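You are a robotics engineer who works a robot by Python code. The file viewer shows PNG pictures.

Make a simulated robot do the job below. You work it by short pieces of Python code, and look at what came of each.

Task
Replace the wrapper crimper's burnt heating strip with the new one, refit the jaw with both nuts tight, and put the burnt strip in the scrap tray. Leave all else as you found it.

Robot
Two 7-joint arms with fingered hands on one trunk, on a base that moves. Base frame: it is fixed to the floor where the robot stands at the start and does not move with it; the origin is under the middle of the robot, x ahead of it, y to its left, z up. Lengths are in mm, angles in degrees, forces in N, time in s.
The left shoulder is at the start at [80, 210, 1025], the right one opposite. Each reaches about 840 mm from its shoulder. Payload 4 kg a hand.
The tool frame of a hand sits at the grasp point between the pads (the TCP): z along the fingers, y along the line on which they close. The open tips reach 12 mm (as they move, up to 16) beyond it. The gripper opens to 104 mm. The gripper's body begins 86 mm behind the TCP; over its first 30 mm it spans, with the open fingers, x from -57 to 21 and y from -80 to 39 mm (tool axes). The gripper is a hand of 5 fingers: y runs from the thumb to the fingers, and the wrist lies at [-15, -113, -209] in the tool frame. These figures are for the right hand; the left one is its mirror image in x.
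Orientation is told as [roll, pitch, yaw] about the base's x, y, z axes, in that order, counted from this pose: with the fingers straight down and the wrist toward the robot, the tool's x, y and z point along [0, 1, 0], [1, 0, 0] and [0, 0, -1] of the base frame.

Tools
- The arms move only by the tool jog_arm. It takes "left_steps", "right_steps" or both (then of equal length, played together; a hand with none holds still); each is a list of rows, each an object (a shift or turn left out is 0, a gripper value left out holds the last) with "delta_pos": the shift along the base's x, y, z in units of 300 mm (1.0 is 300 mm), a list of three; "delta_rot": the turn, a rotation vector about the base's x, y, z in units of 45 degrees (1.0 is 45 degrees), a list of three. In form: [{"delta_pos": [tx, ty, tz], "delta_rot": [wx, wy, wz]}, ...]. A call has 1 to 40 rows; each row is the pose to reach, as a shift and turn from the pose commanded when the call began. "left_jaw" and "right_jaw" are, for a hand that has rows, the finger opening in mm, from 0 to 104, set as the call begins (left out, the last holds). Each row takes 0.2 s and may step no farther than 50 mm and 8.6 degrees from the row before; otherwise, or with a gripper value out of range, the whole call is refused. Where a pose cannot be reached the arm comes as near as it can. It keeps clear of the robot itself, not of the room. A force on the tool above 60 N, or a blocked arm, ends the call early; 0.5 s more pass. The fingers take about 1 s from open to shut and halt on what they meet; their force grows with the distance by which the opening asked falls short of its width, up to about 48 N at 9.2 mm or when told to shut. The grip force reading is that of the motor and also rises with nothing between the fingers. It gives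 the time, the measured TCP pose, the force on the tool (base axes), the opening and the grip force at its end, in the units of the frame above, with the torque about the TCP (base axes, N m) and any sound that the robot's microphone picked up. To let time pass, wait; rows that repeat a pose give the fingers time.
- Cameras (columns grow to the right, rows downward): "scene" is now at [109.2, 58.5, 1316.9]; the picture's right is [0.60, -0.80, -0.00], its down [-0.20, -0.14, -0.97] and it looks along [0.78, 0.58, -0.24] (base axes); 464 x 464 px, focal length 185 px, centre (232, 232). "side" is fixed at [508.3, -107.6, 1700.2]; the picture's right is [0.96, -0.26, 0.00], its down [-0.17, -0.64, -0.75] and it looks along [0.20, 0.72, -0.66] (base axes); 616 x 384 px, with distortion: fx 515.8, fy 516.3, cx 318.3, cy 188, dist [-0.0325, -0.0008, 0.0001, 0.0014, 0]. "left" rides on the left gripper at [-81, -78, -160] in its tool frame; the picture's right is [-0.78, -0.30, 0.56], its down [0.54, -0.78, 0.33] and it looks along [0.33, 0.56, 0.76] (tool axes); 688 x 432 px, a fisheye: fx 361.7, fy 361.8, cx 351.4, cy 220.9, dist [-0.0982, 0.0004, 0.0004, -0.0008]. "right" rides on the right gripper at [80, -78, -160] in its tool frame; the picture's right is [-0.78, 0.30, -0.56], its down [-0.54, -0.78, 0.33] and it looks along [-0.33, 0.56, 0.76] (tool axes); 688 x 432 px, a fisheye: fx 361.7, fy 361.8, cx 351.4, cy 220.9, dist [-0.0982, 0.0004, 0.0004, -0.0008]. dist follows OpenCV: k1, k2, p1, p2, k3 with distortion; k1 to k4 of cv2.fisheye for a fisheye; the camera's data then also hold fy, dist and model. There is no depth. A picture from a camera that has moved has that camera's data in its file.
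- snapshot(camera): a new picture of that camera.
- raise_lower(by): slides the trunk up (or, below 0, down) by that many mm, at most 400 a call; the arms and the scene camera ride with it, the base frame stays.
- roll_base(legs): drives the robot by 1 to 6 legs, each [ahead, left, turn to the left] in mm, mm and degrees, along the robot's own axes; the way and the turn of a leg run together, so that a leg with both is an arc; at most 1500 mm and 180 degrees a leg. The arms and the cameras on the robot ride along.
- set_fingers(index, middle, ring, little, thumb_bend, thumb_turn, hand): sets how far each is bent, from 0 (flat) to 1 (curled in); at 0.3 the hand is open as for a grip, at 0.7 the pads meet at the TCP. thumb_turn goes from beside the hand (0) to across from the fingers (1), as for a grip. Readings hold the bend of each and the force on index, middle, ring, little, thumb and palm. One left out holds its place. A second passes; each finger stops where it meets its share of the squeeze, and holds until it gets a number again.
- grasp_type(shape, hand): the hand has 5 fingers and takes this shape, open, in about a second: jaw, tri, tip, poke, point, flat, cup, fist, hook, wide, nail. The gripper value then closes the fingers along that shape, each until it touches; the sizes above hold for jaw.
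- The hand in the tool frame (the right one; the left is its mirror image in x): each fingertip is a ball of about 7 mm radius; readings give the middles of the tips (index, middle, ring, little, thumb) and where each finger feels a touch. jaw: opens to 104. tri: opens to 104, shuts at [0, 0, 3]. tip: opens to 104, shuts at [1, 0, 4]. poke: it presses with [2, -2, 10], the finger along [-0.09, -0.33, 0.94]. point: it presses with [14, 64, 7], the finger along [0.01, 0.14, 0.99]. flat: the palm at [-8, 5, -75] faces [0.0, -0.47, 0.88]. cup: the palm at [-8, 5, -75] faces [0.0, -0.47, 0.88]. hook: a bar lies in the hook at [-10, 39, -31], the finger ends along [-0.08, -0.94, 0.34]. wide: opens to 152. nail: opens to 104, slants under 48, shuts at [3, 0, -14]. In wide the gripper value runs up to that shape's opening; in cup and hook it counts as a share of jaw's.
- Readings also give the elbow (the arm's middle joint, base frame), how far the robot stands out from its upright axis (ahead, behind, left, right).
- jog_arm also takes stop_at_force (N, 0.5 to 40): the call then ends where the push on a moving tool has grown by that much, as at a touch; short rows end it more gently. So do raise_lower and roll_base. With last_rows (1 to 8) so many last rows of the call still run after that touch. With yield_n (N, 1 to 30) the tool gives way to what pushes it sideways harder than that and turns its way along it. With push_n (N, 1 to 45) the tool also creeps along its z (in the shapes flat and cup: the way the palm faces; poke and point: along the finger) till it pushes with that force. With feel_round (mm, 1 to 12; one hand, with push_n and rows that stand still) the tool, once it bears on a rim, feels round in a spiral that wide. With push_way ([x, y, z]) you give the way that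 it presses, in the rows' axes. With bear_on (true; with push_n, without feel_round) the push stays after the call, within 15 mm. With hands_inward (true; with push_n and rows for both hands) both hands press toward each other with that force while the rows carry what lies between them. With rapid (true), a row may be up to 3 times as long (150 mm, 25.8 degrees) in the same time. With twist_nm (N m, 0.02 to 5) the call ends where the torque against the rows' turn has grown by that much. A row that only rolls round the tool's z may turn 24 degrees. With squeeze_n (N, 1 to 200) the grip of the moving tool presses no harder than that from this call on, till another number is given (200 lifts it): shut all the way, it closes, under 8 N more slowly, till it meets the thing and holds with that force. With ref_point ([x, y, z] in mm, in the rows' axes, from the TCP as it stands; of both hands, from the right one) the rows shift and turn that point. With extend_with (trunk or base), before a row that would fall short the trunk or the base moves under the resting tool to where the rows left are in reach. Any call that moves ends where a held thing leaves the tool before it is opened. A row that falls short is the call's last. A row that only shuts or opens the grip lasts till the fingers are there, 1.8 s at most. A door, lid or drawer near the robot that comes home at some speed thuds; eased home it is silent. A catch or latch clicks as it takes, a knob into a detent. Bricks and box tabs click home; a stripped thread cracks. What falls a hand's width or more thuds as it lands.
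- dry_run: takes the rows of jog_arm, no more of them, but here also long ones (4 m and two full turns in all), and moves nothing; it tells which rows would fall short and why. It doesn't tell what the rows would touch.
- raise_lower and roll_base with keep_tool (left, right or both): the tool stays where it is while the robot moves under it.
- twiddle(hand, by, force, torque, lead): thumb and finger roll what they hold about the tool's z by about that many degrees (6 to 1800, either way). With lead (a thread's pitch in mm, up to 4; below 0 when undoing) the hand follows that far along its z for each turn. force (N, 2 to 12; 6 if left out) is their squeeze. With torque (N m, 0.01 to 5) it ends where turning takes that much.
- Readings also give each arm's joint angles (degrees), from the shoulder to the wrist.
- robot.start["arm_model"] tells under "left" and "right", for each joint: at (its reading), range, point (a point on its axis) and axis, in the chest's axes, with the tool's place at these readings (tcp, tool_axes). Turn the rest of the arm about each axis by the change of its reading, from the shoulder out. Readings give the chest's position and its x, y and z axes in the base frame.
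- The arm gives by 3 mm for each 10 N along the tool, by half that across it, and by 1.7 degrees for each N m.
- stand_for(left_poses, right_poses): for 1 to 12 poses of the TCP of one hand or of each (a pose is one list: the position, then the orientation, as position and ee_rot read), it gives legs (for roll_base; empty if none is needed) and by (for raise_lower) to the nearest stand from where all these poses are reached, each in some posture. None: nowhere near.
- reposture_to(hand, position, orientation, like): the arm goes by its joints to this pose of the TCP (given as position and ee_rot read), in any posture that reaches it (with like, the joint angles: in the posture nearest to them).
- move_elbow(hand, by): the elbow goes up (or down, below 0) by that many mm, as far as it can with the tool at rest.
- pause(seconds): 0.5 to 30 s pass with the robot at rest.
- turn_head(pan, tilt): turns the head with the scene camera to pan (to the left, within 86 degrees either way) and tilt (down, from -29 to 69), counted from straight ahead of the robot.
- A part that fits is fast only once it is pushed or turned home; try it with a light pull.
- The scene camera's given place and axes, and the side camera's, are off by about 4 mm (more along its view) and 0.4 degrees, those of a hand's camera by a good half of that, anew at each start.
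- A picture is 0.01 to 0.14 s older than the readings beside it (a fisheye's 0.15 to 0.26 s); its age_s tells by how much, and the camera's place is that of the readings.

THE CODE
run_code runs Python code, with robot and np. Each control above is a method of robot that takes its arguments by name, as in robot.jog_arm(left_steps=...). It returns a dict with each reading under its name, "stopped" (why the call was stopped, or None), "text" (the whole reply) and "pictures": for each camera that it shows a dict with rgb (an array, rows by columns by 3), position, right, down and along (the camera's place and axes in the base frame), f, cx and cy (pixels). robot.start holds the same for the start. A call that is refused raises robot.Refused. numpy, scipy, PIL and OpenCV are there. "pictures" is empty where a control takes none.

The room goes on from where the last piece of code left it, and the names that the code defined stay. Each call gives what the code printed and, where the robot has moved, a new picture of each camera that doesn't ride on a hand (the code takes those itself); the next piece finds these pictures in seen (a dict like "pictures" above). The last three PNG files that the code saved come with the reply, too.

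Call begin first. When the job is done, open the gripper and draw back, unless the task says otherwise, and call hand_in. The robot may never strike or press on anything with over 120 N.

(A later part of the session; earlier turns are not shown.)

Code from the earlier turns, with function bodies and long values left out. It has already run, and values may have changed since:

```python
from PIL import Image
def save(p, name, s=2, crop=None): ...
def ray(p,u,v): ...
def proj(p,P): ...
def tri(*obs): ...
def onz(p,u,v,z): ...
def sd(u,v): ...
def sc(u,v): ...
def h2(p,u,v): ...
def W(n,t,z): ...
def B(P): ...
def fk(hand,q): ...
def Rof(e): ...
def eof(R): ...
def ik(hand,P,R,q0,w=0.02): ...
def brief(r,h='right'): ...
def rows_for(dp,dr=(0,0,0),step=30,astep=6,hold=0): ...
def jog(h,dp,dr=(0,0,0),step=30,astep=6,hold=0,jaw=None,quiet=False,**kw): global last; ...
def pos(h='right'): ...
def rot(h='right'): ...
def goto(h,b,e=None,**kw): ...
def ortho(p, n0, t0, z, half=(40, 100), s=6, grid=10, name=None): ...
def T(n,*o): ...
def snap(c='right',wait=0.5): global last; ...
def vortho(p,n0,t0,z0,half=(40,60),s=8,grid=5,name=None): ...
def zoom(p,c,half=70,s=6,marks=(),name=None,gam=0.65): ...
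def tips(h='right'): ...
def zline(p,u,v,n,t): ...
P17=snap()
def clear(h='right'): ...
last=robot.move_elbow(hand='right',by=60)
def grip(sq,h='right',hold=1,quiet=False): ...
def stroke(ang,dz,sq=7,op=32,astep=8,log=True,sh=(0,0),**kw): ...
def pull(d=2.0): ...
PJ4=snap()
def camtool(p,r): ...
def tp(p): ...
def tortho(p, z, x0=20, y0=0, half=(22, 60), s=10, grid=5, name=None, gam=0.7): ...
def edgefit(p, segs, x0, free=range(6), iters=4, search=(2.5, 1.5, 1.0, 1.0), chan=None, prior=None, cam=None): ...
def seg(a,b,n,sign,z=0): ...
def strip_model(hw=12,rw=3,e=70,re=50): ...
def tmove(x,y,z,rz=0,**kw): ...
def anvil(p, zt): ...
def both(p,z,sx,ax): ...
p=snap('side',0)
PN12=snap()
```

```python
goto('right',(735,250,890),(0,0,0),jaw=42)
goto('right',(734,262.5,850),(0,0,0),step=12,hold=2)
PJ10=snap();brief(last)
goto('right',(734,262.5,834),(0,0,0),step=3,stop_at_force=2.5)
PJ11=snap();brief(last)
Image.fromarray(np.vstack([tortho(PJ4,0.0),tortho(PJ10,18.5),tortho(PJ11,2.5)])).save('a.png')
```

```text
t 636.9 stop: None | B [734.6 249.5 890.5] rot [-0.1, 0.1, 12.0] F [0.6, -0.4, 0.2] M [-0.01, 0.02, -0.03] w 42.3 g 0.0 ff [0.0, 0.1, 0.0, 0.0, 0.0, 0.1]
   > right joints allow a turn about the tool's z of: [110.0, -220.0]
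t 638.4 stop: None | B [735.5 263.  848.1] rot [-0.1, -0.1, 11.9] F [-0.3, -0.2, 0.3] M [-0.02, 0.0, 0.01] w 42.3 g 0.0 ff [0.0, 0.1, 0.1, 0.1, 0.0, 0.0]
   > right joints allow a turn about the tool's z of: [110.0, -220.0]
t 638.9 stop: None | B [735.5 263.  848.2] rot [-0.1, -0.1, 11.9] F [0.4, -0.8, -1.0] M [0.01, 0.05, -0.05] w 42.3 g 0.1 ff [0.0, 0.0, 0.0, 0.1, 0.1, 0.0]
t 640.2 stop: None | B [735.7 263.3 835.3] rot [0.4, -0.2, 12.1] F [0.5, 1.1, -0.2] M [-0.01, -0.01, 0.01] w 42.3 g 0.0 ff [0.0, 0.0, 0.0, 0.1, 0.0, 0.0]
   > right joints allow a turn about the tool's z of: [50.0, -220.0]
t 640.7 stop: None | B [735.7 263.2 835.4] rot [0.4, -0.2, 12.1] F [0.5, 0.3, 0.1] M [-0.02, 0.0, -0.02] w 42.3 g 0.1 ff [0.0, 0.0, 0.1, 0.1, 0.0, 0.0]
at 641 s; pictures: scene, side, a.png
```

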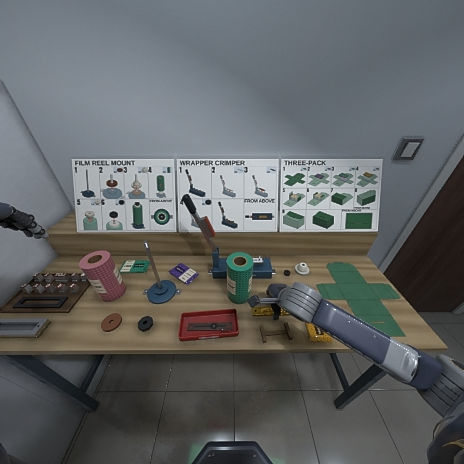

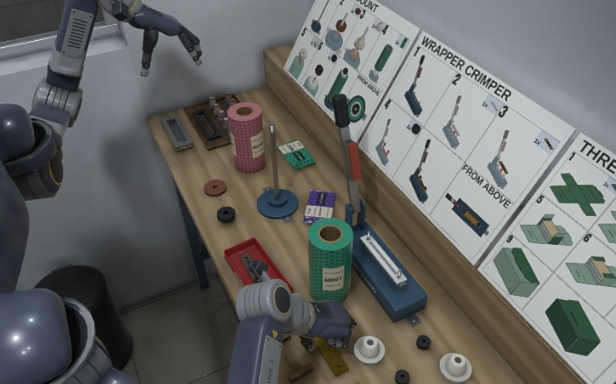

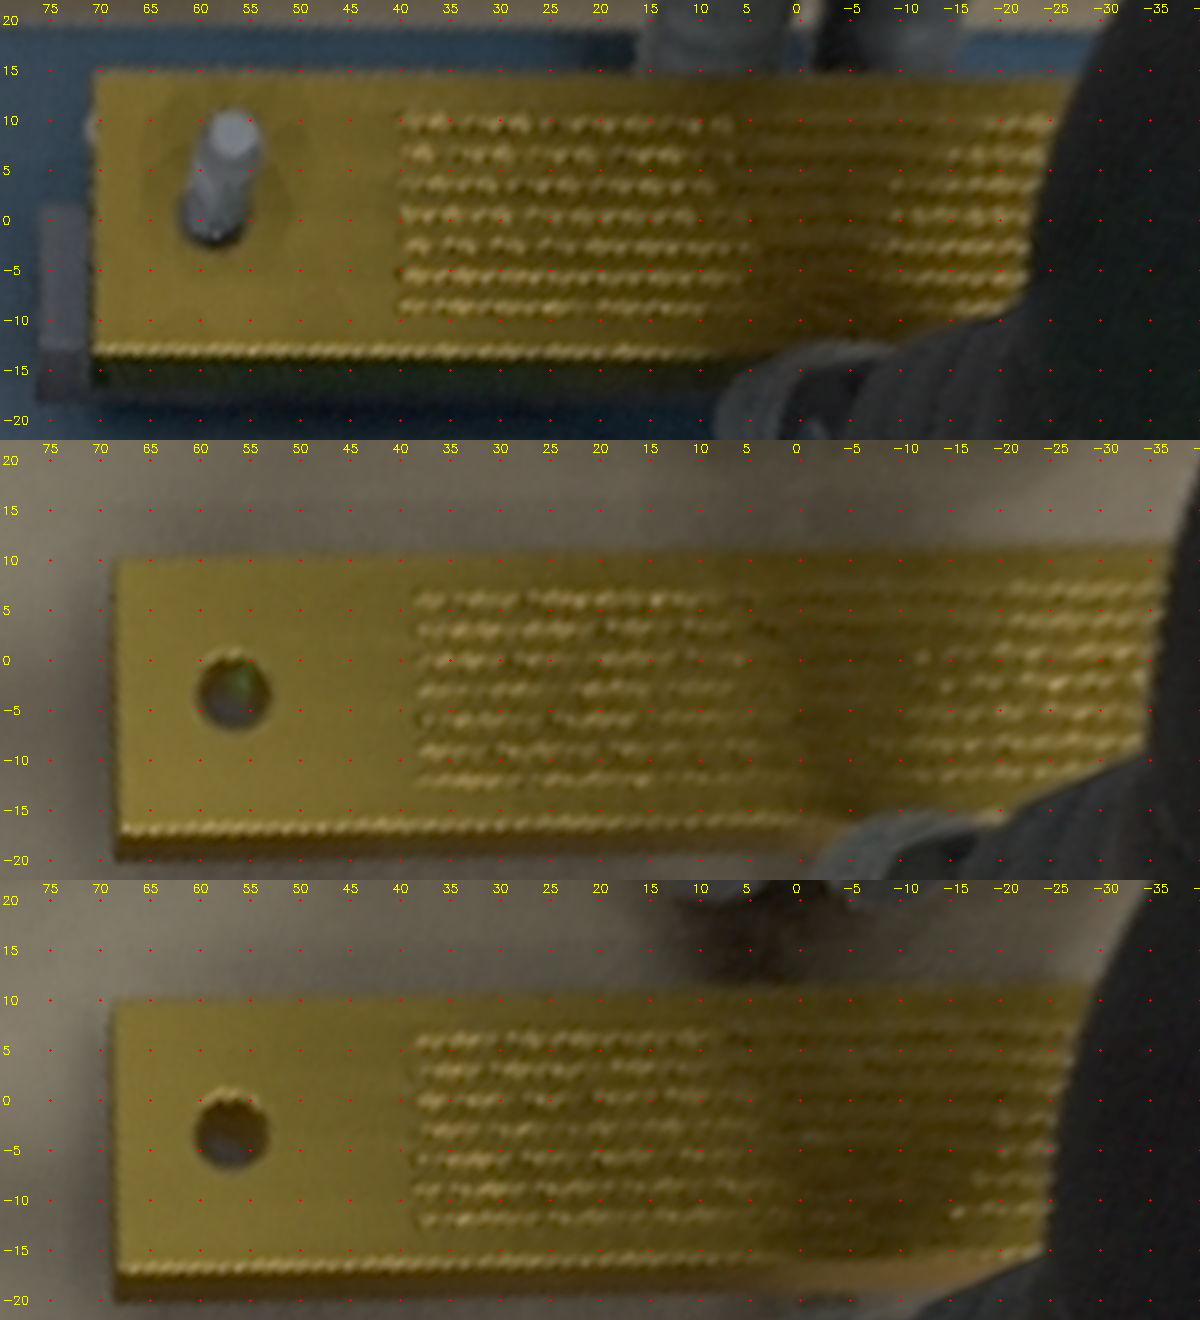

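```python
tmove(-1.3,-1.3,0,-0.9,quiet=True)
tmove(0,0,2.8,step=1,stop_at_force=2)
grip(20,hold=5);print(last['right_fingertips'])
PJ12=snap();brief(last)
jog('right',(0,0,12),step=4)
PJ13=snap();brief(last)
last=robot.pause(seconds=2)
PJ14=snap();brief(last)
Image.fromarray(np.vstack([tortho(p,1.0) for p in (PJ12,PJ13,PJ14)])).save('a.png')
```

```text
t 642.5 stop: None | B [732.7 262.8 832.3] rot [0.4, -0.1, 13.1] F [-0.2, -0.1, 0.6] M [0.01, 0.02, -0.02] w 42.3 g 0.1 ff [0.0, 0.0, 0.0, 0.0, 0.0, 0.1]
   > right joints allow a turn about the tool's z of: [50.0, -220.0]
t 644.4 stop: None | B [732.9 262.4 832.3] rot [0.4, -0.2, 13.1] F [0.8, -0.9, -0.2] M [-0.05, -0.05, -0.02] w 22.0 g 20.3 ff [9.0, 9.4, 0.0, 0.0, 18.0, 0.0]
   > right joints allow a turn about the tool's z of: [50.0, -220.0]
[[9.1, 18.5, 4.0], [-8.2, 17.6, 4.1], [-24.5, -7.7, -62.6], [-36.0, -7.4, -68.0], [-0.4, -19.0, 2.4]]
t 644.9 stop: None | B [732.8 262.4 832.3] rot [0.4, -0.2, 13.1] F [0.1, -0.8, 0.3] M [0.0, -0.03, -0.03] w 22.0 g 19.9 ff [9.0, 9.5, 0.1, 0.0, 18.2, 0.1]
t 645.9 stop: None | B [732.3 262.6 844. ] rot [0.4, -0.1, 13.1] F [-0.9, -0.9, -2.9] M [-0.04, -0.01, 0.01] w 21.8 g 20.1 ff [8.6, 9.1, 0.0, 0.1, 17.7, 0.1]
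   > right joints allow a turn about the tool's z of: [110.0, -220.0]
t 646.4 stop: None | B [732.5 262.4 843.8] rot [0.4, -0.1, 13.1] F [0.0, -0.9, -3.9] M [0.0, 0.0, 0.02] w 21.8 g 19.6 ff [8.7, 9.1, 0.0, 0.1, 17.7, 0.0]
t 648.9 stop: None | B [732.5 262.4 843.7] rot [0.4, -0.1, 13.1] F [-0.2, -0.1, -3.5] M [-0.01, 0.02, -0.01] w 21.8 g 20.2 ff [8.6, 9.1, 0.0, 0.0, 17.6, 0.0]
at 649 s; pictures: scene, side, a.png
```

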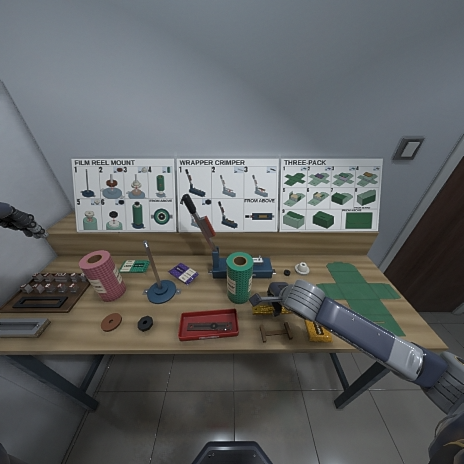

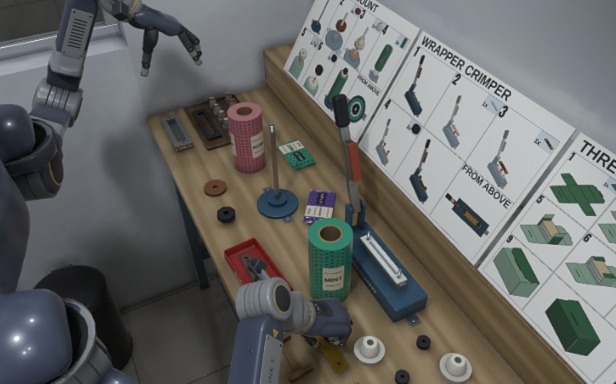

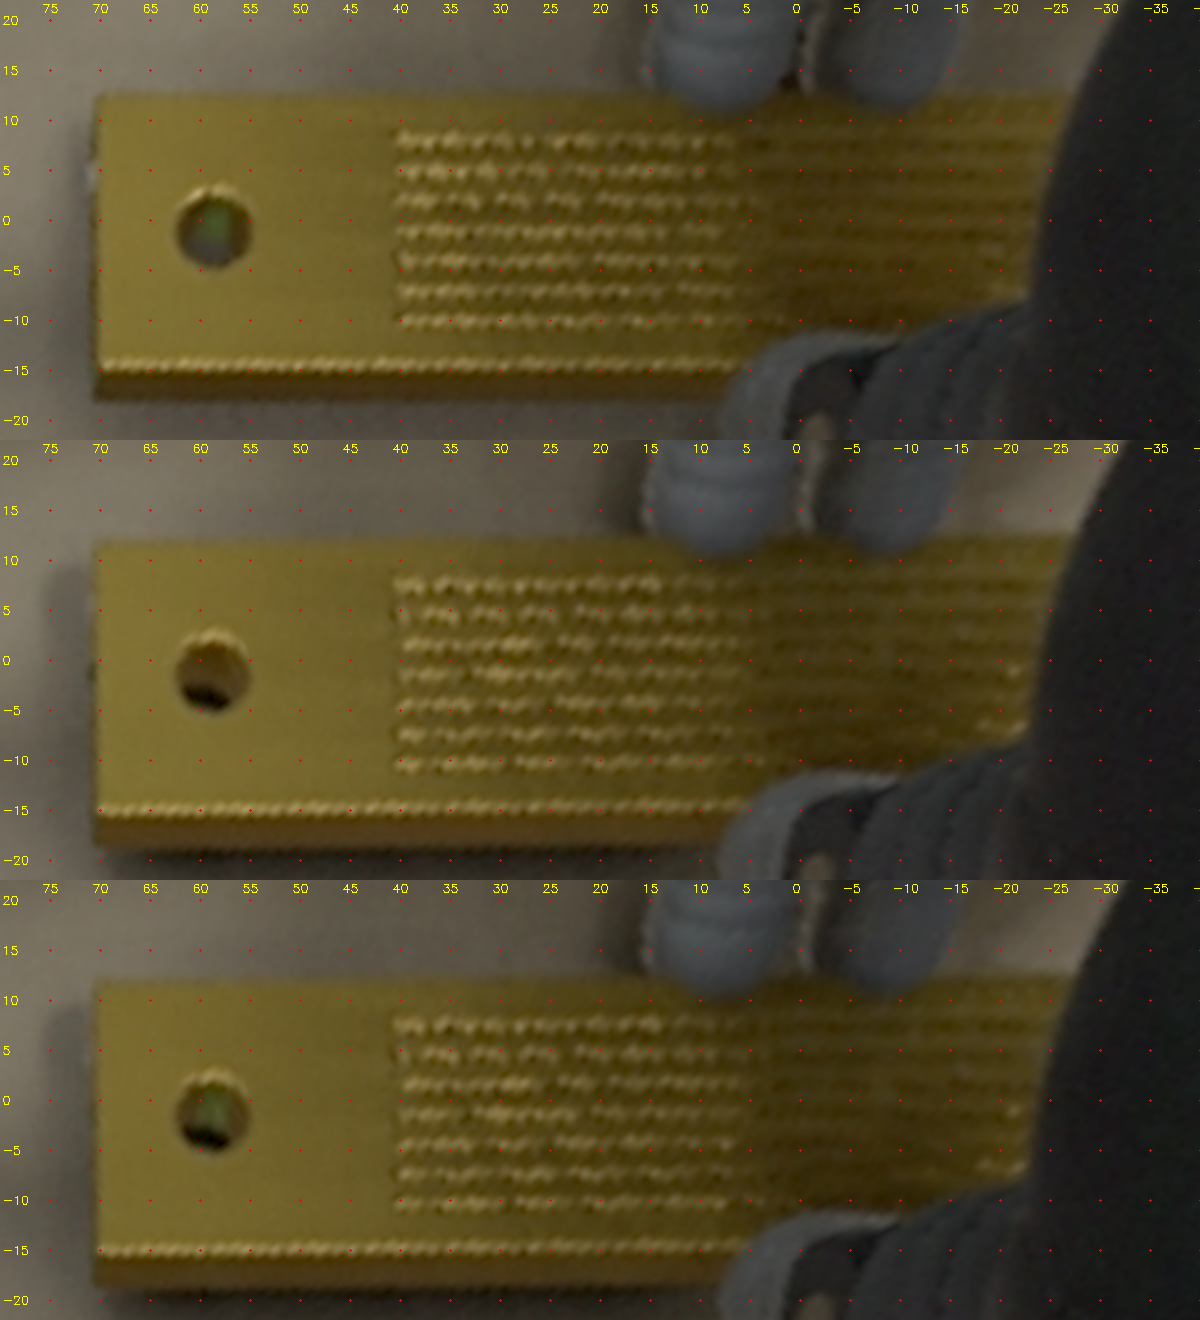

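```python
for b in [(735,245,882),(860,240,895),(905,240,936),(917,346,936)]:
    goto('right',b,(0,0,0),step=22,hold=1)
    if last['stopped']: break
PJ15=snap();brief(last)
Image.fromarray(np.vstack([tortho(p,2.3,y0=-10,half=(28,60)) for p in (PJ14,PJ15)])).save('a.png')
```

```text
t 649.7 stop: None | B [734.4 244.7 882.8] rot [-0.1, 0.0, 12.1] F [-0.6, 0.3, -2.7] M [-0.02, 0.01, -0.07] w 21.8 g 19.8 ff [8.6, 9.2, 0.0, 0.0, 17.7, 0.0]
   > right joints allow a turn about the tool's z of: [120.0, -220.0]
t 651.4 stop: None | B [862.  239.4 896.3] rot [-0.2, 0.0, 12.1] F [-0.1, -0.1, -3.2] M [0.0, 0.0, 0.0] w 21.7 g 20.5 ff [8.6, 9.1, 0.0, 0.1, 17.7, 0.0]
   > right joints allow a turn about the tool's z of: [120.0, -120.0]
t 652.5 stop: None | B [904.2 240.3 933.7] rot [0.2, 0.1, 12.0] F [0.6, -0.1, -2.6] M [-0.02, 0.03, -0.03] w 21.7 g 20.2 ff [8.6, 9.2, 0.0, 0.1, 17.6, 0.1]
   > right joints allow a turn about the tool's z of: [100.0, -90.0]
t 654.2 stop: None | B [917.  346.  936.9] rot [0.3, -0.3, 12.0] F [0.1, 0.4, -3.4] M [-0.02, 0.02, 0.0] w 21.7 g 19.8 ff [8.6, 9.0, 0.1, 0.0, 17.5, 0.0]
   > right joints allow a turn about the tool's z of: [70.0, -90.0]
t 654.7 stop: None | B [916.9 346.4 936.7] rot [0.3, -0.3, 12.0] F [0.3, -0.1, -3.7] M [-0.03, 0.0, -0.02] w 21.7 g 20.0 ff [8.7, 9.1, 0.0, 0.0, 17.5, 0.0]
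at 655 s; pictures: scene, side, a.png
```

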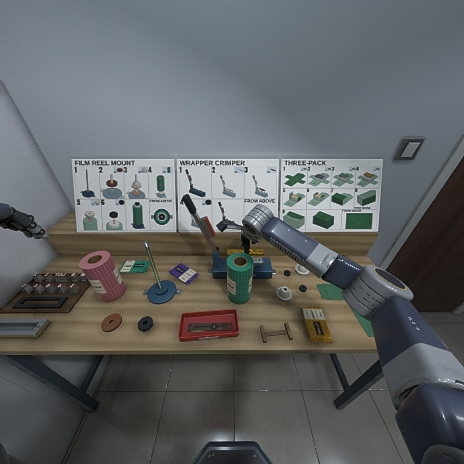

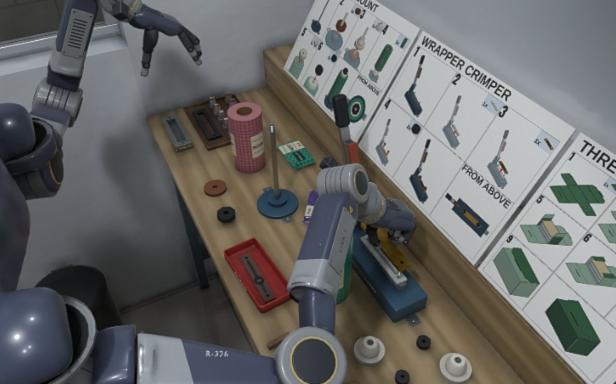

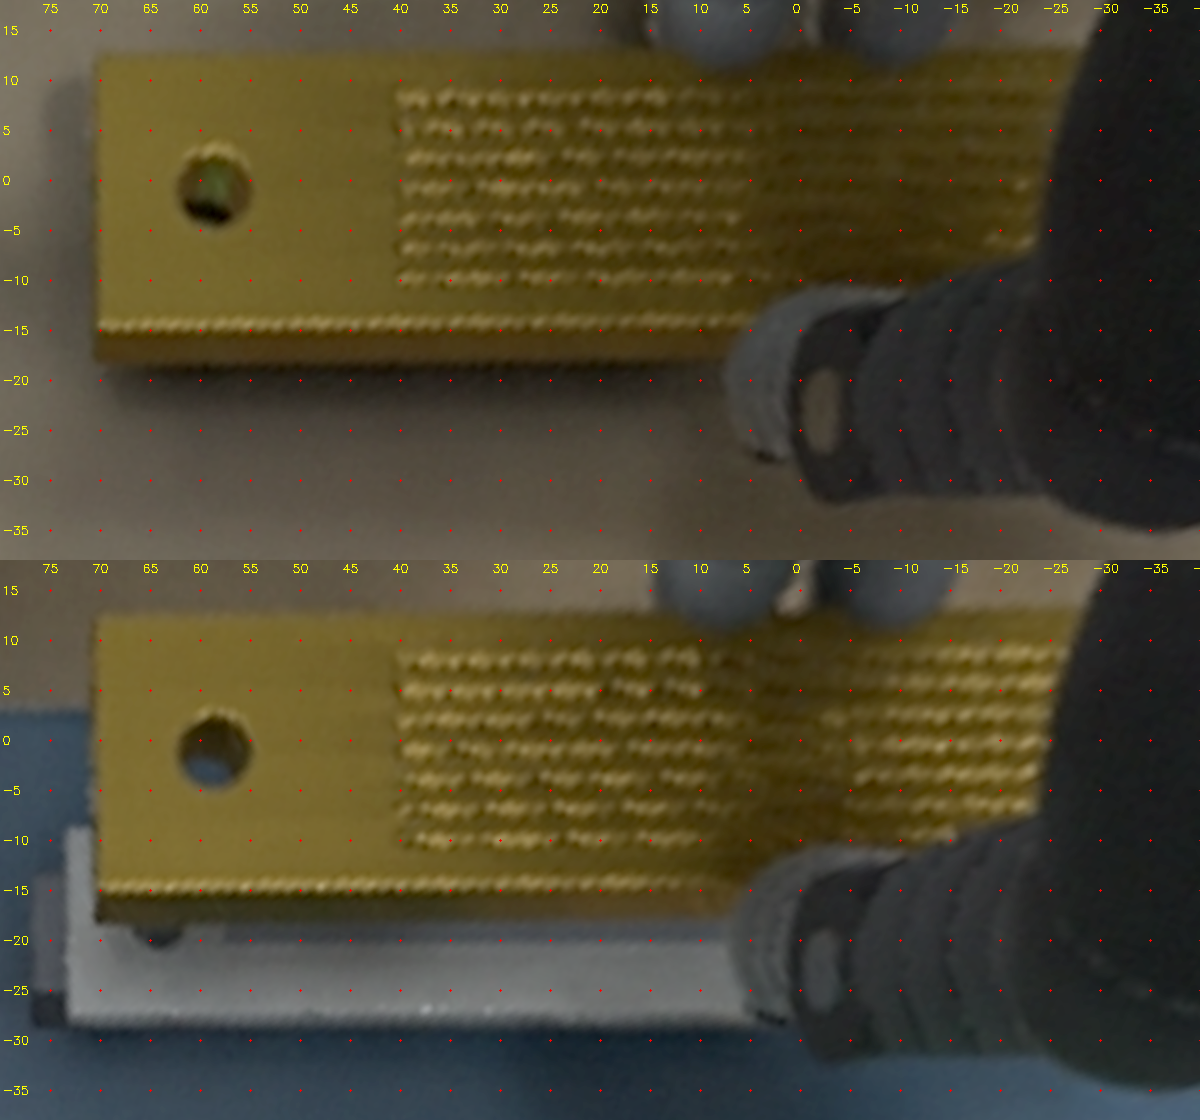

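```python
tmove(0.6,0.2,11,0,step=3,hold=2)
PJ16=snap();brief(last)
z=pos()[2]
Image.fromarray(np.vstack([tortho(PJ16,2.3,y0=-5,half=(20,60)),tortho(PJ16,z-888.3,y0=-5,half=(20,60))])).save('a.png')
```

```text
t 655.9 stop: None | B [917.9 345.5 925.7] rot [0.3, -0.2, 12.0] F [0.0, 0.8, -2.8] M [0.0, 0.0, -0.01] w 21.9 g 20.3 ff [9.2, 8.1, 0.0, 0.1, 17.3, 0.0]
   > right joints allow a turn about the tool's z of: [70.0, -90.0]
t 656.4 stop: None | B [917.8 345.5 925.9] rot [0.3, -0.2, 12.0] F [-0.1, 0.1, -3.1] M [0.0, -0.01, -0.01] w 21.6 g 20.1 ff [9.1, 8.4, 0.0, 0.0, 17.3, 0.1]
at 656 s; pictures: scene, side, a.png
```

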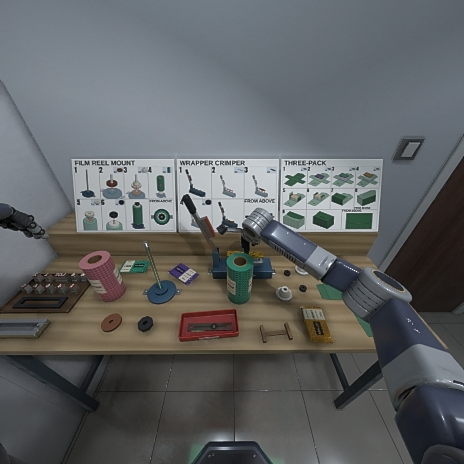

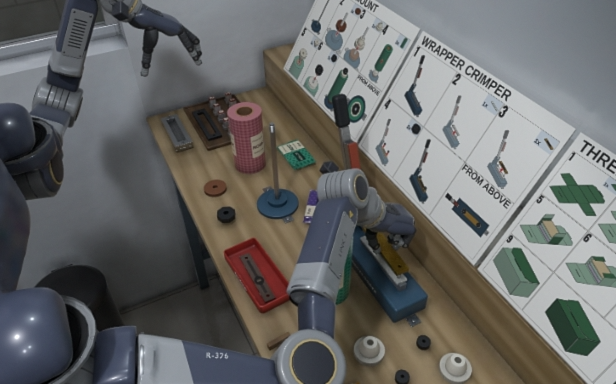

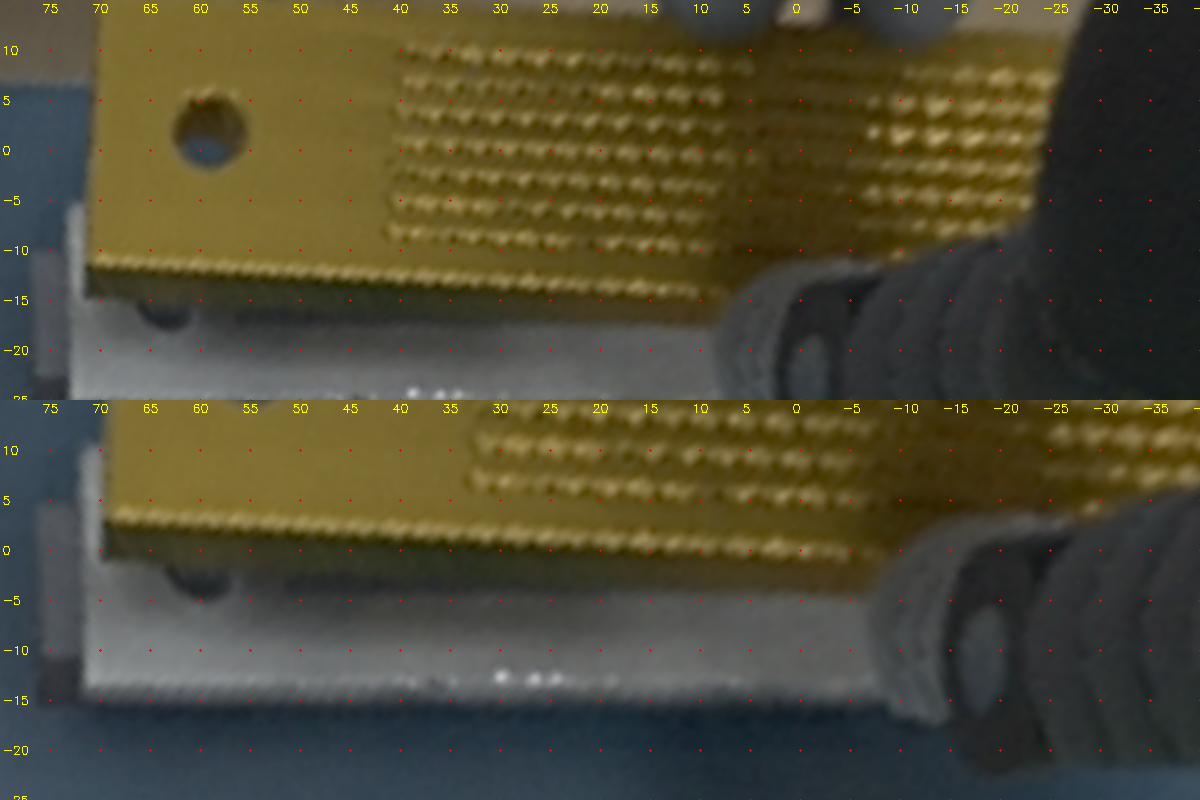

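```python
YEL=np.array([1,0,-1.])
def jaw_fit(p,x0):
    segs=[seg((70,-12),(70,12),(1,0),-1),seg((68,14),(18,14),(0,1),-1),seg((68,-14),(12,-14),(0,-1),-1)]
    return edgefit(p,segs,x0,free=[0,1,5],chan=YEL,iters=5,search=(4,2.5,1.5,1,1))
def under_fit(p,z,x0):
    segs=[seg((70,-10),(70,-2),(1,0),-1),seg((68,-12,3),(0,-12,3),(0,-1),-1)]
    x0=np.array(x0,float);x0[2]=z-888.3
    return edgefit(p,segs,x0,free=[0,1,5],iters=5,search=(3,2,1.5,1,1),chan=np.array([.5,.5,0]))
for p,z in ((PJ15,936.8),(PJ16,925.8)):
    print(jaw_fit(p,(0.8,-0.7,2.3,0,0,1)),under_fit(p,z,(1.5,-1,0,0,0,0)))
print(jaw_fit(PJ14,(0.8,-0.7,2.3,0,0,1)))
```

```text
(array([ 0.5 , -0.92,  2.3 ,  0.  ,  0.  , -0.43]), 0.221, [0.0, -0.22, -0.11]) (array([ 1.43, -0.33, 48.5 ,  0.  ,  0.  , -0.15]), 0.391, [-0.04, -0.06])
(array([ 0.8 , -1.32,  2.3 ,  0.  ,  0.  ,  2.98]), 0.19, [0.0, -0.18, -0.1]) (array([ 1.43, -1.33, 37.5 ,  0.  ,  0.  ,  0.57]), 0.415, [0.01, -0.01])
(array([ 0.4 , -0.75,  2.3 ,  0.  ,  0.  , -0.47]), 0.155, [-0.01, -0.15, -0.08])
at 656 s; pictures: none, as the robot has not moved
```

```python
js=np.array((0.8,-1.3,2.3,0,0,2.0));us=np.array((1.4,-1.3,0,0,0,0.3));zc=925.8
for it in range(5):
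    p=snap(wait=0)
    js=jaw_fit(p,js)[0];us=under_fit(p,zc,us)[0];d=us-js
    print(js,us)
    if abs(d[0])<0.7 and abs(d[1])+abs(d[5])<0.8:
        tmove(0.6*d[0],0.6*d[1],1.0,0.6*d[5],quiet=True)
        tmove(0,0,7,step=1.5,stop_at_force=2.5);break
    tmove(d[0],d[1],0,d[5],hold=2,quiet=True);us=js.copy()
PJ17=snap();brief(last)
tortho(PJ17,2.3,y0=-8,half=(28,60),name='a.png');
p=snap('side',0);save(p,'b.png',10,(350,220,430,300))
```

```text
[ 0.79 -1.3   2.3   0.    0.    2.95] [ 1.44 -1.44 37.5   0.    0.    0.69]
[ 0.48 -1.35  2.3   0.    0.    2.01] [ 1.13 -1.09 37.5   0.    0.    1.8 ]
t 658.6 stop: stopped in row 3 (right hand): the force on the tool changed by as much as was asked; the commanded pose now lies on the row's line, as far along as the tool got | B [917.2 346.6 924.8] rot [0.0, -0.1, 14.0] F [-1.1, -0.3, -2.5] M [-0.03, -0.03, -0.03] w 21.1 g 19.8 ff [7.8, 9.7, 0.1, 0.0, 17.6, 0.0]
   > right joints allow a turn about the tool's z of: [80.0, -90.0]
   > stopped in row 3 (right hand): the force on the tool changed by as much as was asked; the commanded pose now lies on the row's line, as far along as the tool got
t 659.1 stop: None | B [917.3 346.7 924.9] rot [0.0, -0.2, 14.0] F [-0.2, -0.1, -2.3] M [-0.01, 0.0, 0.04] w 21.1 g 19.9 ff [7.9, 9.6, 0.1, 0.0, 17.5, 0.1]
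at 659 s; pictures: scene, side, a.png, b.png
```

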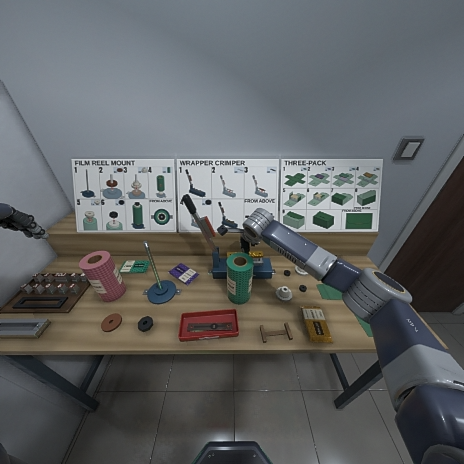

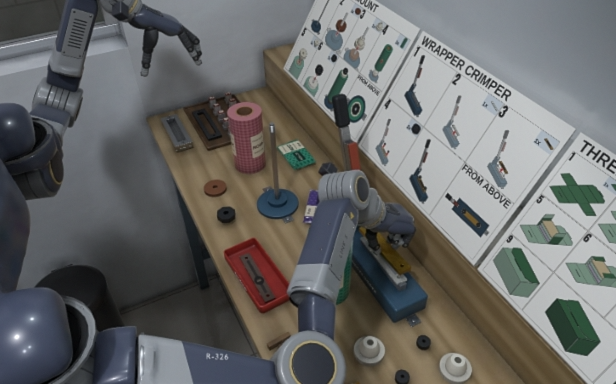

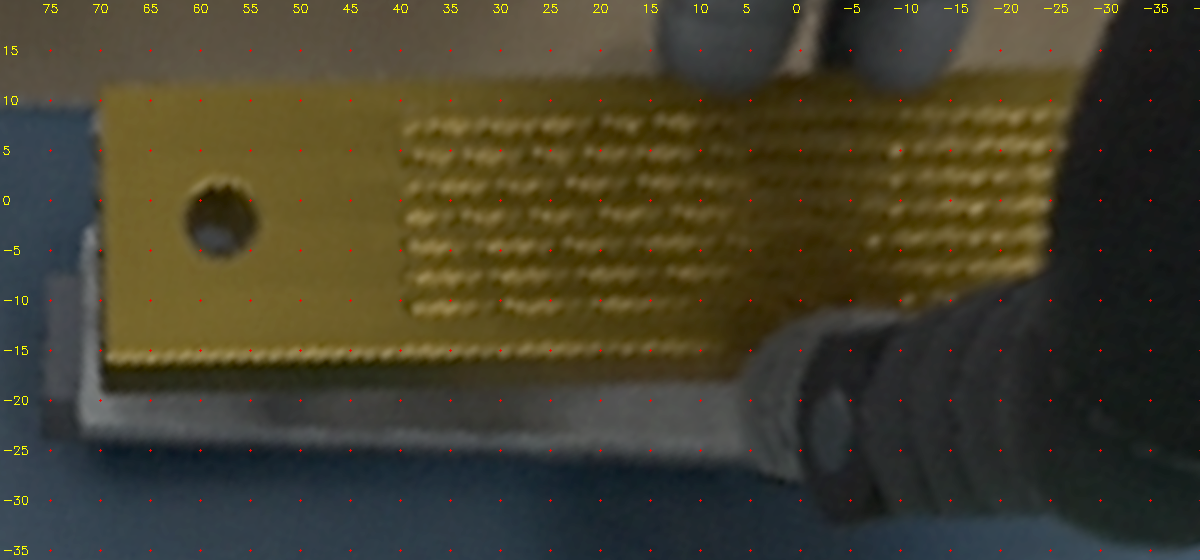

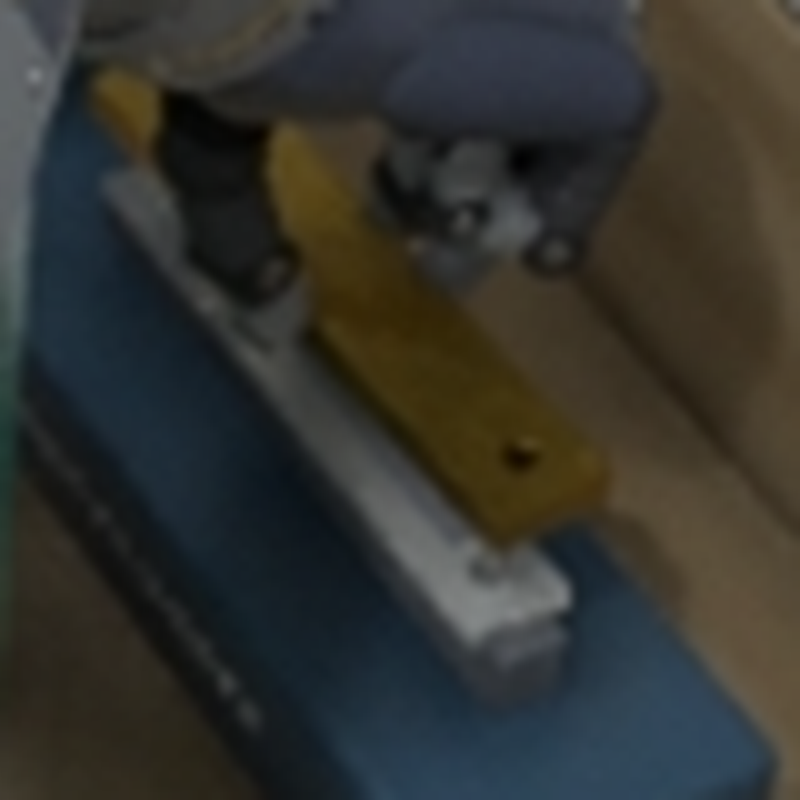

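```python
jog('right',(0,0,4),hold=2);zc=929
js=np.array((0,-1,2.3,0,0,0.5))
for it in range(8):
    p=snap(wait=0);js=jaw_fit(p,js)[0]
    print(last['clock'],js,last['right_finger forces'],last['right_force'][2],last['right_bend'])
    if it<3: last=robot.pause(seconds=0.7)
    else: jog('right',(0,0,1 if it%2 else -1),hold=2,quiet=True)
```

```text
t 659.8 stop: None | B [916.2 347.8 928.1] rot [0.0, -0.2, 14.0] F [0.5, -0.2, -3.0] M [-0.01, 0.01, -0.01] w 21.1 g 20.0 ff [8.1, 9.3, 0.0, 0.0, 17.3, 0.0]
   > right joints allow a turn about the tool's z of: [80.0, -90.0]
659.8 [-0.08 -1.32  2.3   0.    0.   -0.38] [8.1, 9.3, 0.0, 0.0, 17.3, 0.0] -3.0 [0.62, 0.62, 1.0, 1.0, 0.61, 1.0]
660.5 [-0.09 -1.34  2.3   0.    0.   -0.4 ] [8.1, 9.3, 0.1, 0.1, 17.1, 0.0] -3.2 [0.62, 0.62, 1.0, 1.0, 0.61, 1.0]
661.2 [-0.09 -1.34  2.3   0.    0.   -0.38] [8.1, 9.3, 0.0, 0.0, 17.2, 0.0] -3.2 [0.62, 0.62, 1.0, 1.0, 0.61, 1.0]
661.9 [-0.12 -1.31  2.3   0.    0.   -0.42] [8.1, 9.3, 0.1, 0.1, 17.1, 0.0] -2.4 [0.62, 0.62, 1.0, 1.0, 0.61, 1.0]
662.7 [ 0.56 -1.52  2.3   0.    0.    1.49] [8.7, 8.5, 0.0, 0.0, 17.0, 0.0] -3.2 [0.62, 0.62, 1.0, 1.0, 0.6, 1.0]
663.4 [ 0.57 -1.51  2.3   0.    0.    1.47] [8.6, 8.8, 0.0, 0.1, 17.0, 0.1] -3.6 [0.62, 0.62, 1.0, 1.0, 0.6, 1.0]
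664.1 [ 0.19 -1.49  2.3   0.    0.    0.39] [8.1, 9.3, 0.1, 0.2, 17.3, 0.1] -3.3 [0.62, 0.62, 1.0, 1.0, 0.6, 1.0]
664.8 [ 0.19 -1.48  2.3   0.    0.    0.38] [8.1, 9.4, 0.1, 0.0, 17.3, 0.1] -3.7 [0.62, 0.62, 1.0, 1.0, 0.6, 1.0]
at 666 s; pictures: scene, side
```

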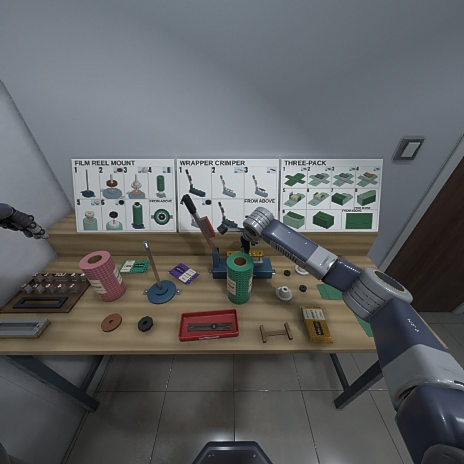

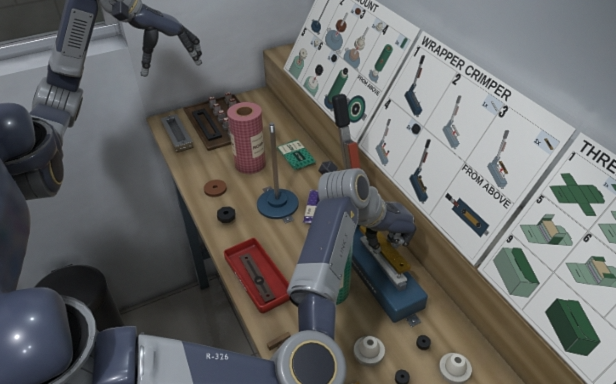

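```python
jog('right',(0,0,-2),hold=2);zc=926.0
us=np.array((0.3,-0.6,0,0,0,2.0));ok=False
for it in range(8):
    p=snap(wait=0)
    js=jaw_fit(p,js)[0];us=under_fit(p,zc,us)[0];d=us-js
    print(js,us)
    if abs(d[0])<0.7 and abs(d[1])+abs(d[5])<1.0:
        tmove(0.6*d[0],0.6*d[1],6,0.6*d[5],step=2,stop_at_force=3);break
    tmove(d[0],d[1],0,d[5],hold=2,quiet=True);us=js.copy()
PJ17=snap();brief(last);print(jaw_fit(PJ17,js))
tortho(PJ17,2.3,y0=-8,half=(28,60),name='a.png');
p=snap('side',0);save(p,'b.png',10,(350,220,430,300))
```

```text
t 666.2 stop: None | B [917.8 347.3 925.8] rot [0.0, -0.2, 14.0] F [0.0, -0.4, -4.2] M [-0.04, -0.01, -0.01] w 21.1 g 19.7 ff [8.2, 9.5, 0.0, 0.0, 17.3, 0.0]
   > right joints allow a turn about the tool's z of: [80.0, -90.0]
[ 0.16 -1.5   2.3   0.    0.    0.39] [ 0.62 -2.12 37.7   0.    0.    1.86]
[ 0.19 -1.49  2.3   0.    0.    0.37] [-0.39 -1.16 37.7   0.    0.    0.75]
t 668.1 stop: None | B [917.  348.1 920.8] rot [-0.1, 0.0, 12.5] F [-0.3, -1.0, -3.1] M [-0.02, 0.0, 0.0] w 21.1 g 20.2 ff [8.0, 9.4, 0.0, 0.0, 17.3, 0.0]
   > right joints allow a turn about the tool's z of: [70.0, -90.0]
t 668.6 stop: None | B [916.9 348.2 920.8] rot [0.0, 0.0, 12.5] F [1.2, 1.3, -2.7] M [-0.04, -0.02, 0.02] w 21.1 g 19.6 ff [7.9, 9.5, 0.1, 0.0, 17.2, 0.0]
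(array([ 0.14, -1.5 ,  2.3 ,  0.  ,  0.  ,  0.25]), 0.106, [0.01, -0.06, -0.04])
at 669 s; pictures: scene, side, a.png, b.png
```

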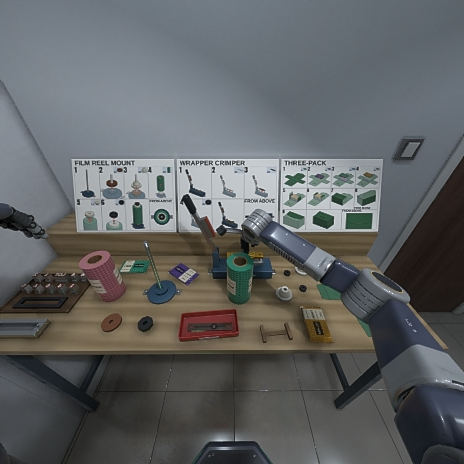

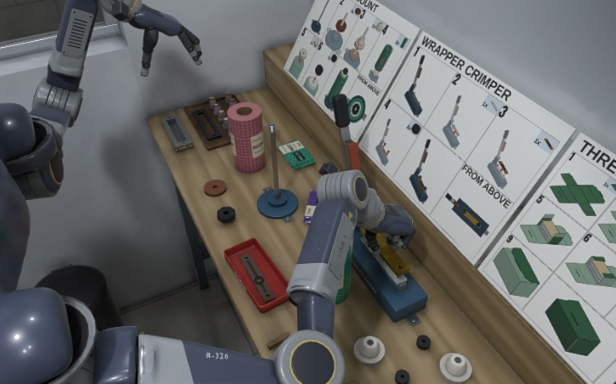

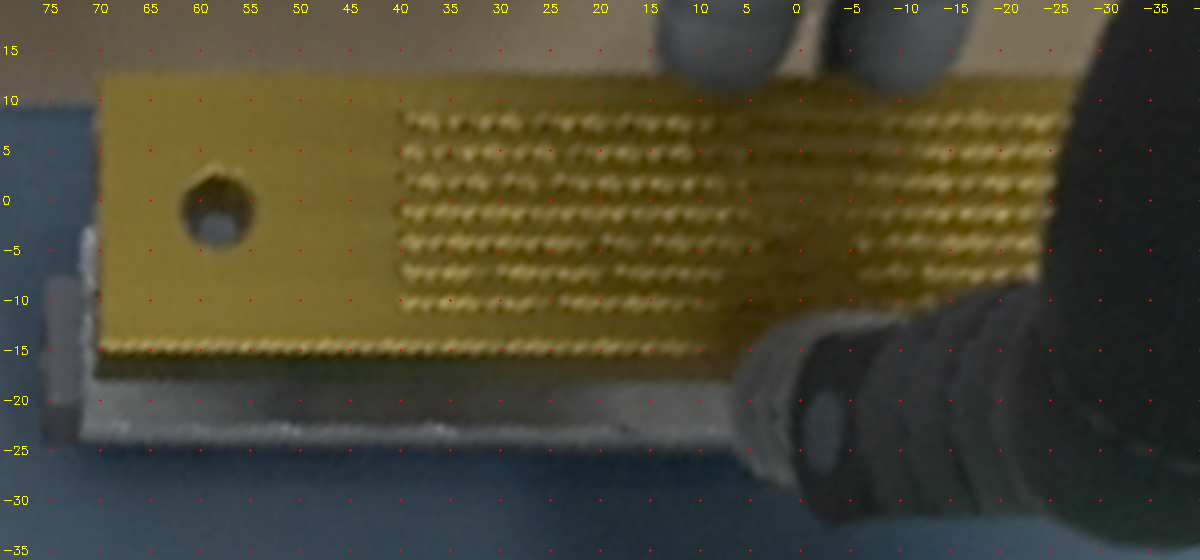

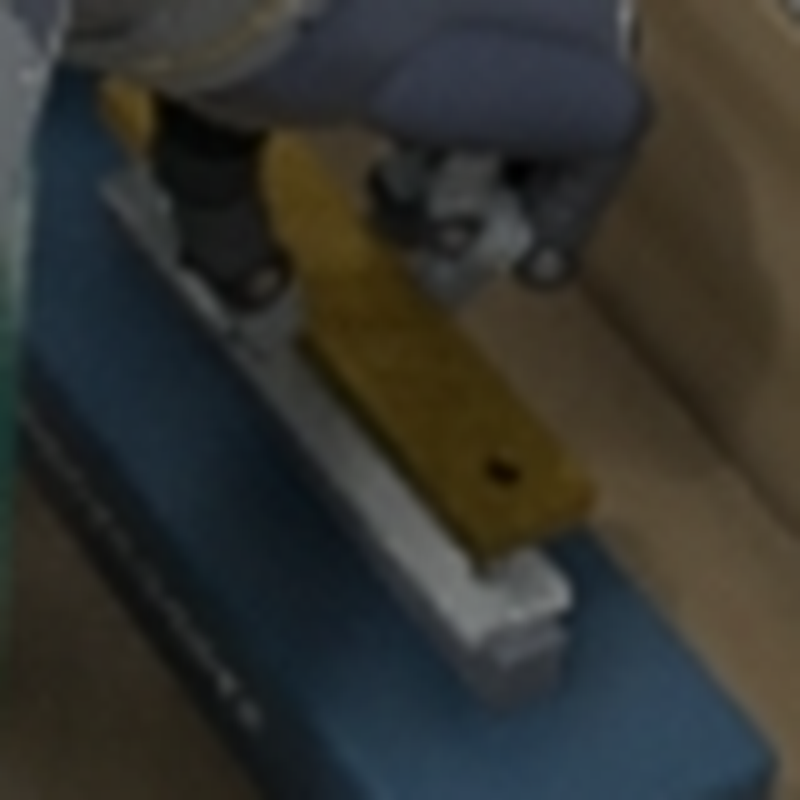

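```python
jog('right',W(0.2,0,-23),step=1.5,stop_at_force=4)
PJ18=snap();brief(last)
tortho(PJ18,2.3,y0=-8,half=(28,60),name='a.png');
p=snap('side',0);save(p,'b.png',10,(350,220,430,300))
```

```text
t 671.9 stop: stopped in row 14 (right hand): the force on the tool changed by as much as was asked; the commanded pose now lies on the row's line, as far along as the tool got | B [918.4 347.2 904.9] rot [0.2, 0.0, 12.5] F [3.0, 0.7, -1.4] M [0.03, 0.0, 0.0] w 18.4 g 20.0 ff [7.1, 8.5, 0.0, 0.0, 20.3, 0.1]
   > right joints allow a turn about the tool's z of: [70.0, -90.0]
   > stopped in row 14 (right hand): the force on the tool changed by as much as was asked; the commanded pose now lies on the row's line, as far along as the tool got
t 672.4 stop: None | B [918.4 347.2 904.9] rot [0.2, 0.0, 12.5] F [2.3, 1.5, -1.1] M [0.01, 0.03, -0.04] w 18.5 g 19.9 ff [7.2, 8.4, 0.0, 0.0, 19.8, 0.0]
at 672 s; pictures: scene, side, a.png, b.png
```

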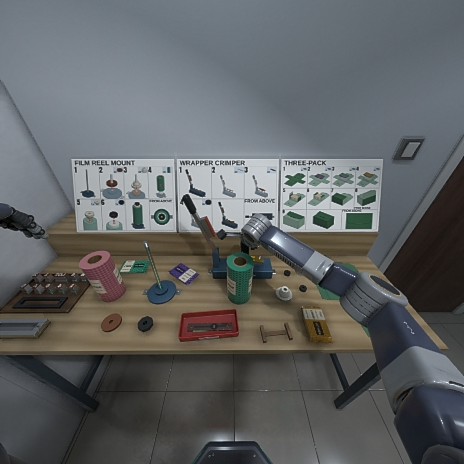

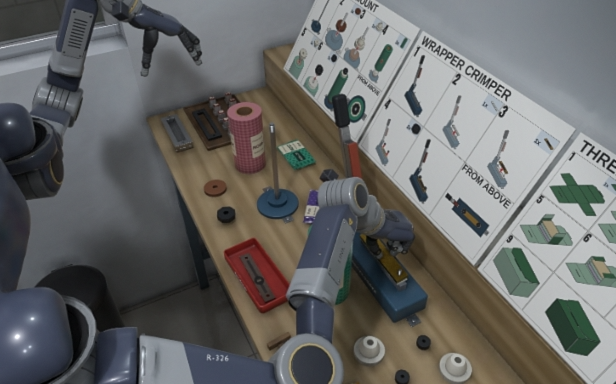

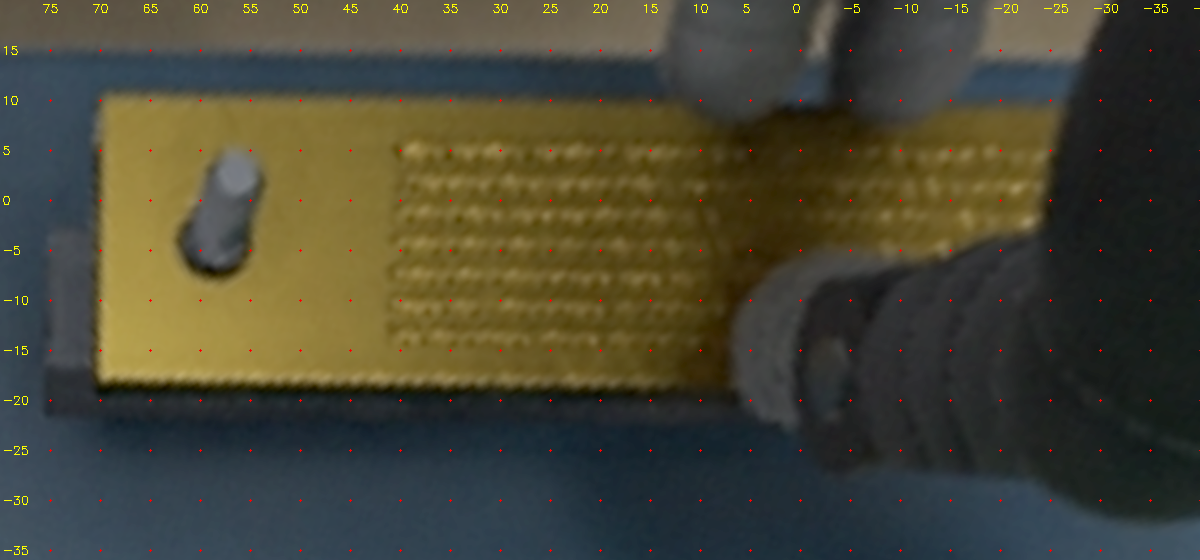

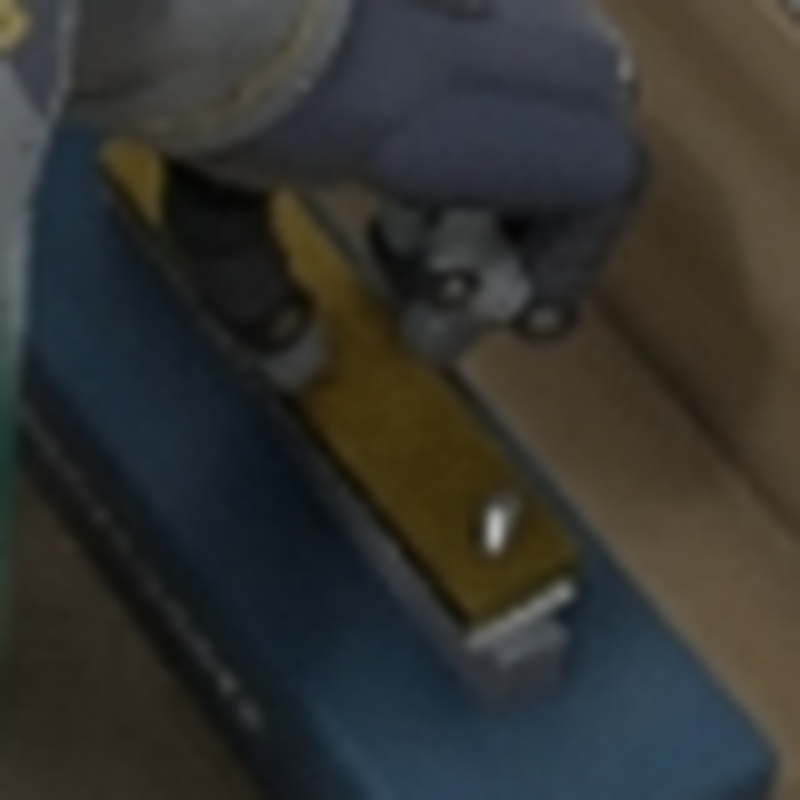

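```python
jog('right',(0,0,0),jaw=42,hold=5)
PJ19=snap()
jog('right',(0,0,35),step=12)
goto('right',(916,289.5,960),(0,0,0))
PJ20=snap();save(PJ20,'b.png',2)
goto('right',(850,200,950),(0,0,0))
goto('right',(812,140,900),(0,0,0))
PJ21=snap()
Image.fromarray(np.vstack([ortho(PJ20,916,347,897,half=(25,85),s=7,grid=5),vortho(P17,902,300,890,half=(25,85),s=7),vortho(PJ21,902,300,890,half=(25,85),s=7)])).save('c.png')
save(PJ21,'a.png',2)
```

```text
t 674.5 stop: None | B [916.5 347.6 904.3] rot [0.1, 0.0, 12.5] F [-0.7, -0.6, -0.5] M [0.04, 0.01, 0.01] w 41.9 g 0.1 ff [0.0, 0.0, 0.0, 0.0, 0.1, 0.0]
   > right joints allow a turn about the tool's z of: [70.0, -90.0]
t 676.1 stop: None | B [916.5 347.1 939.6] rot [0.1, 0.0, 12.5] F [-0.1, -0.2, 0.0] M [-0.02, 0.0, -0.01] w 41.9 g 0.2 ff [0.0, 0.0, 0.0, 0.0, 0.1, 0.1]
   > right joints allow a turn about the tool's z of: [70.0, -90.0]
t 677.0 stop: None | B [916.7 289.1 960.3] rot [-0.2, -0.2, 12.0] F [-0.3, 0.0, 0.1] M [-0.01, 0.0, 0.05] w 41.9 g 0.1 ff [0.0, 0.0, 0.1, 0.0, 0.0, 0.0]
   > right joints allow a turn about the tool's z of: [90.0, -90.0]
t 678.9 stop: None | B [847.5 199.8 949.3] rot [-0.2, -0.2, 12.0] F [-0.2, 0.1, -0.4] M [0.01, -0.01, 0.01] w 41.9 g 0.1 ff [0.0, 0.0, 0.0, 0.0, 0.1, 0.1]
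   > right joints allow a turn about the tool's z of: [130.0, -120.0]
t 680.1 stop: None | B [812.9 140.  901.1] rot [0.3, 0.0, 12.1] F [-0.3, 0.3, -0.7] M [-0.02, -0.02, 0.0] w 41.9 g 0.0 ff [0.0, 0.0, 0.0, 0.0, 0.0, 0.0]
   > right joints allow a turn about the tool's z of: [160.0, -140.0]
at 681 s; pictures: scene, side, b.png, c.png, a.png
```

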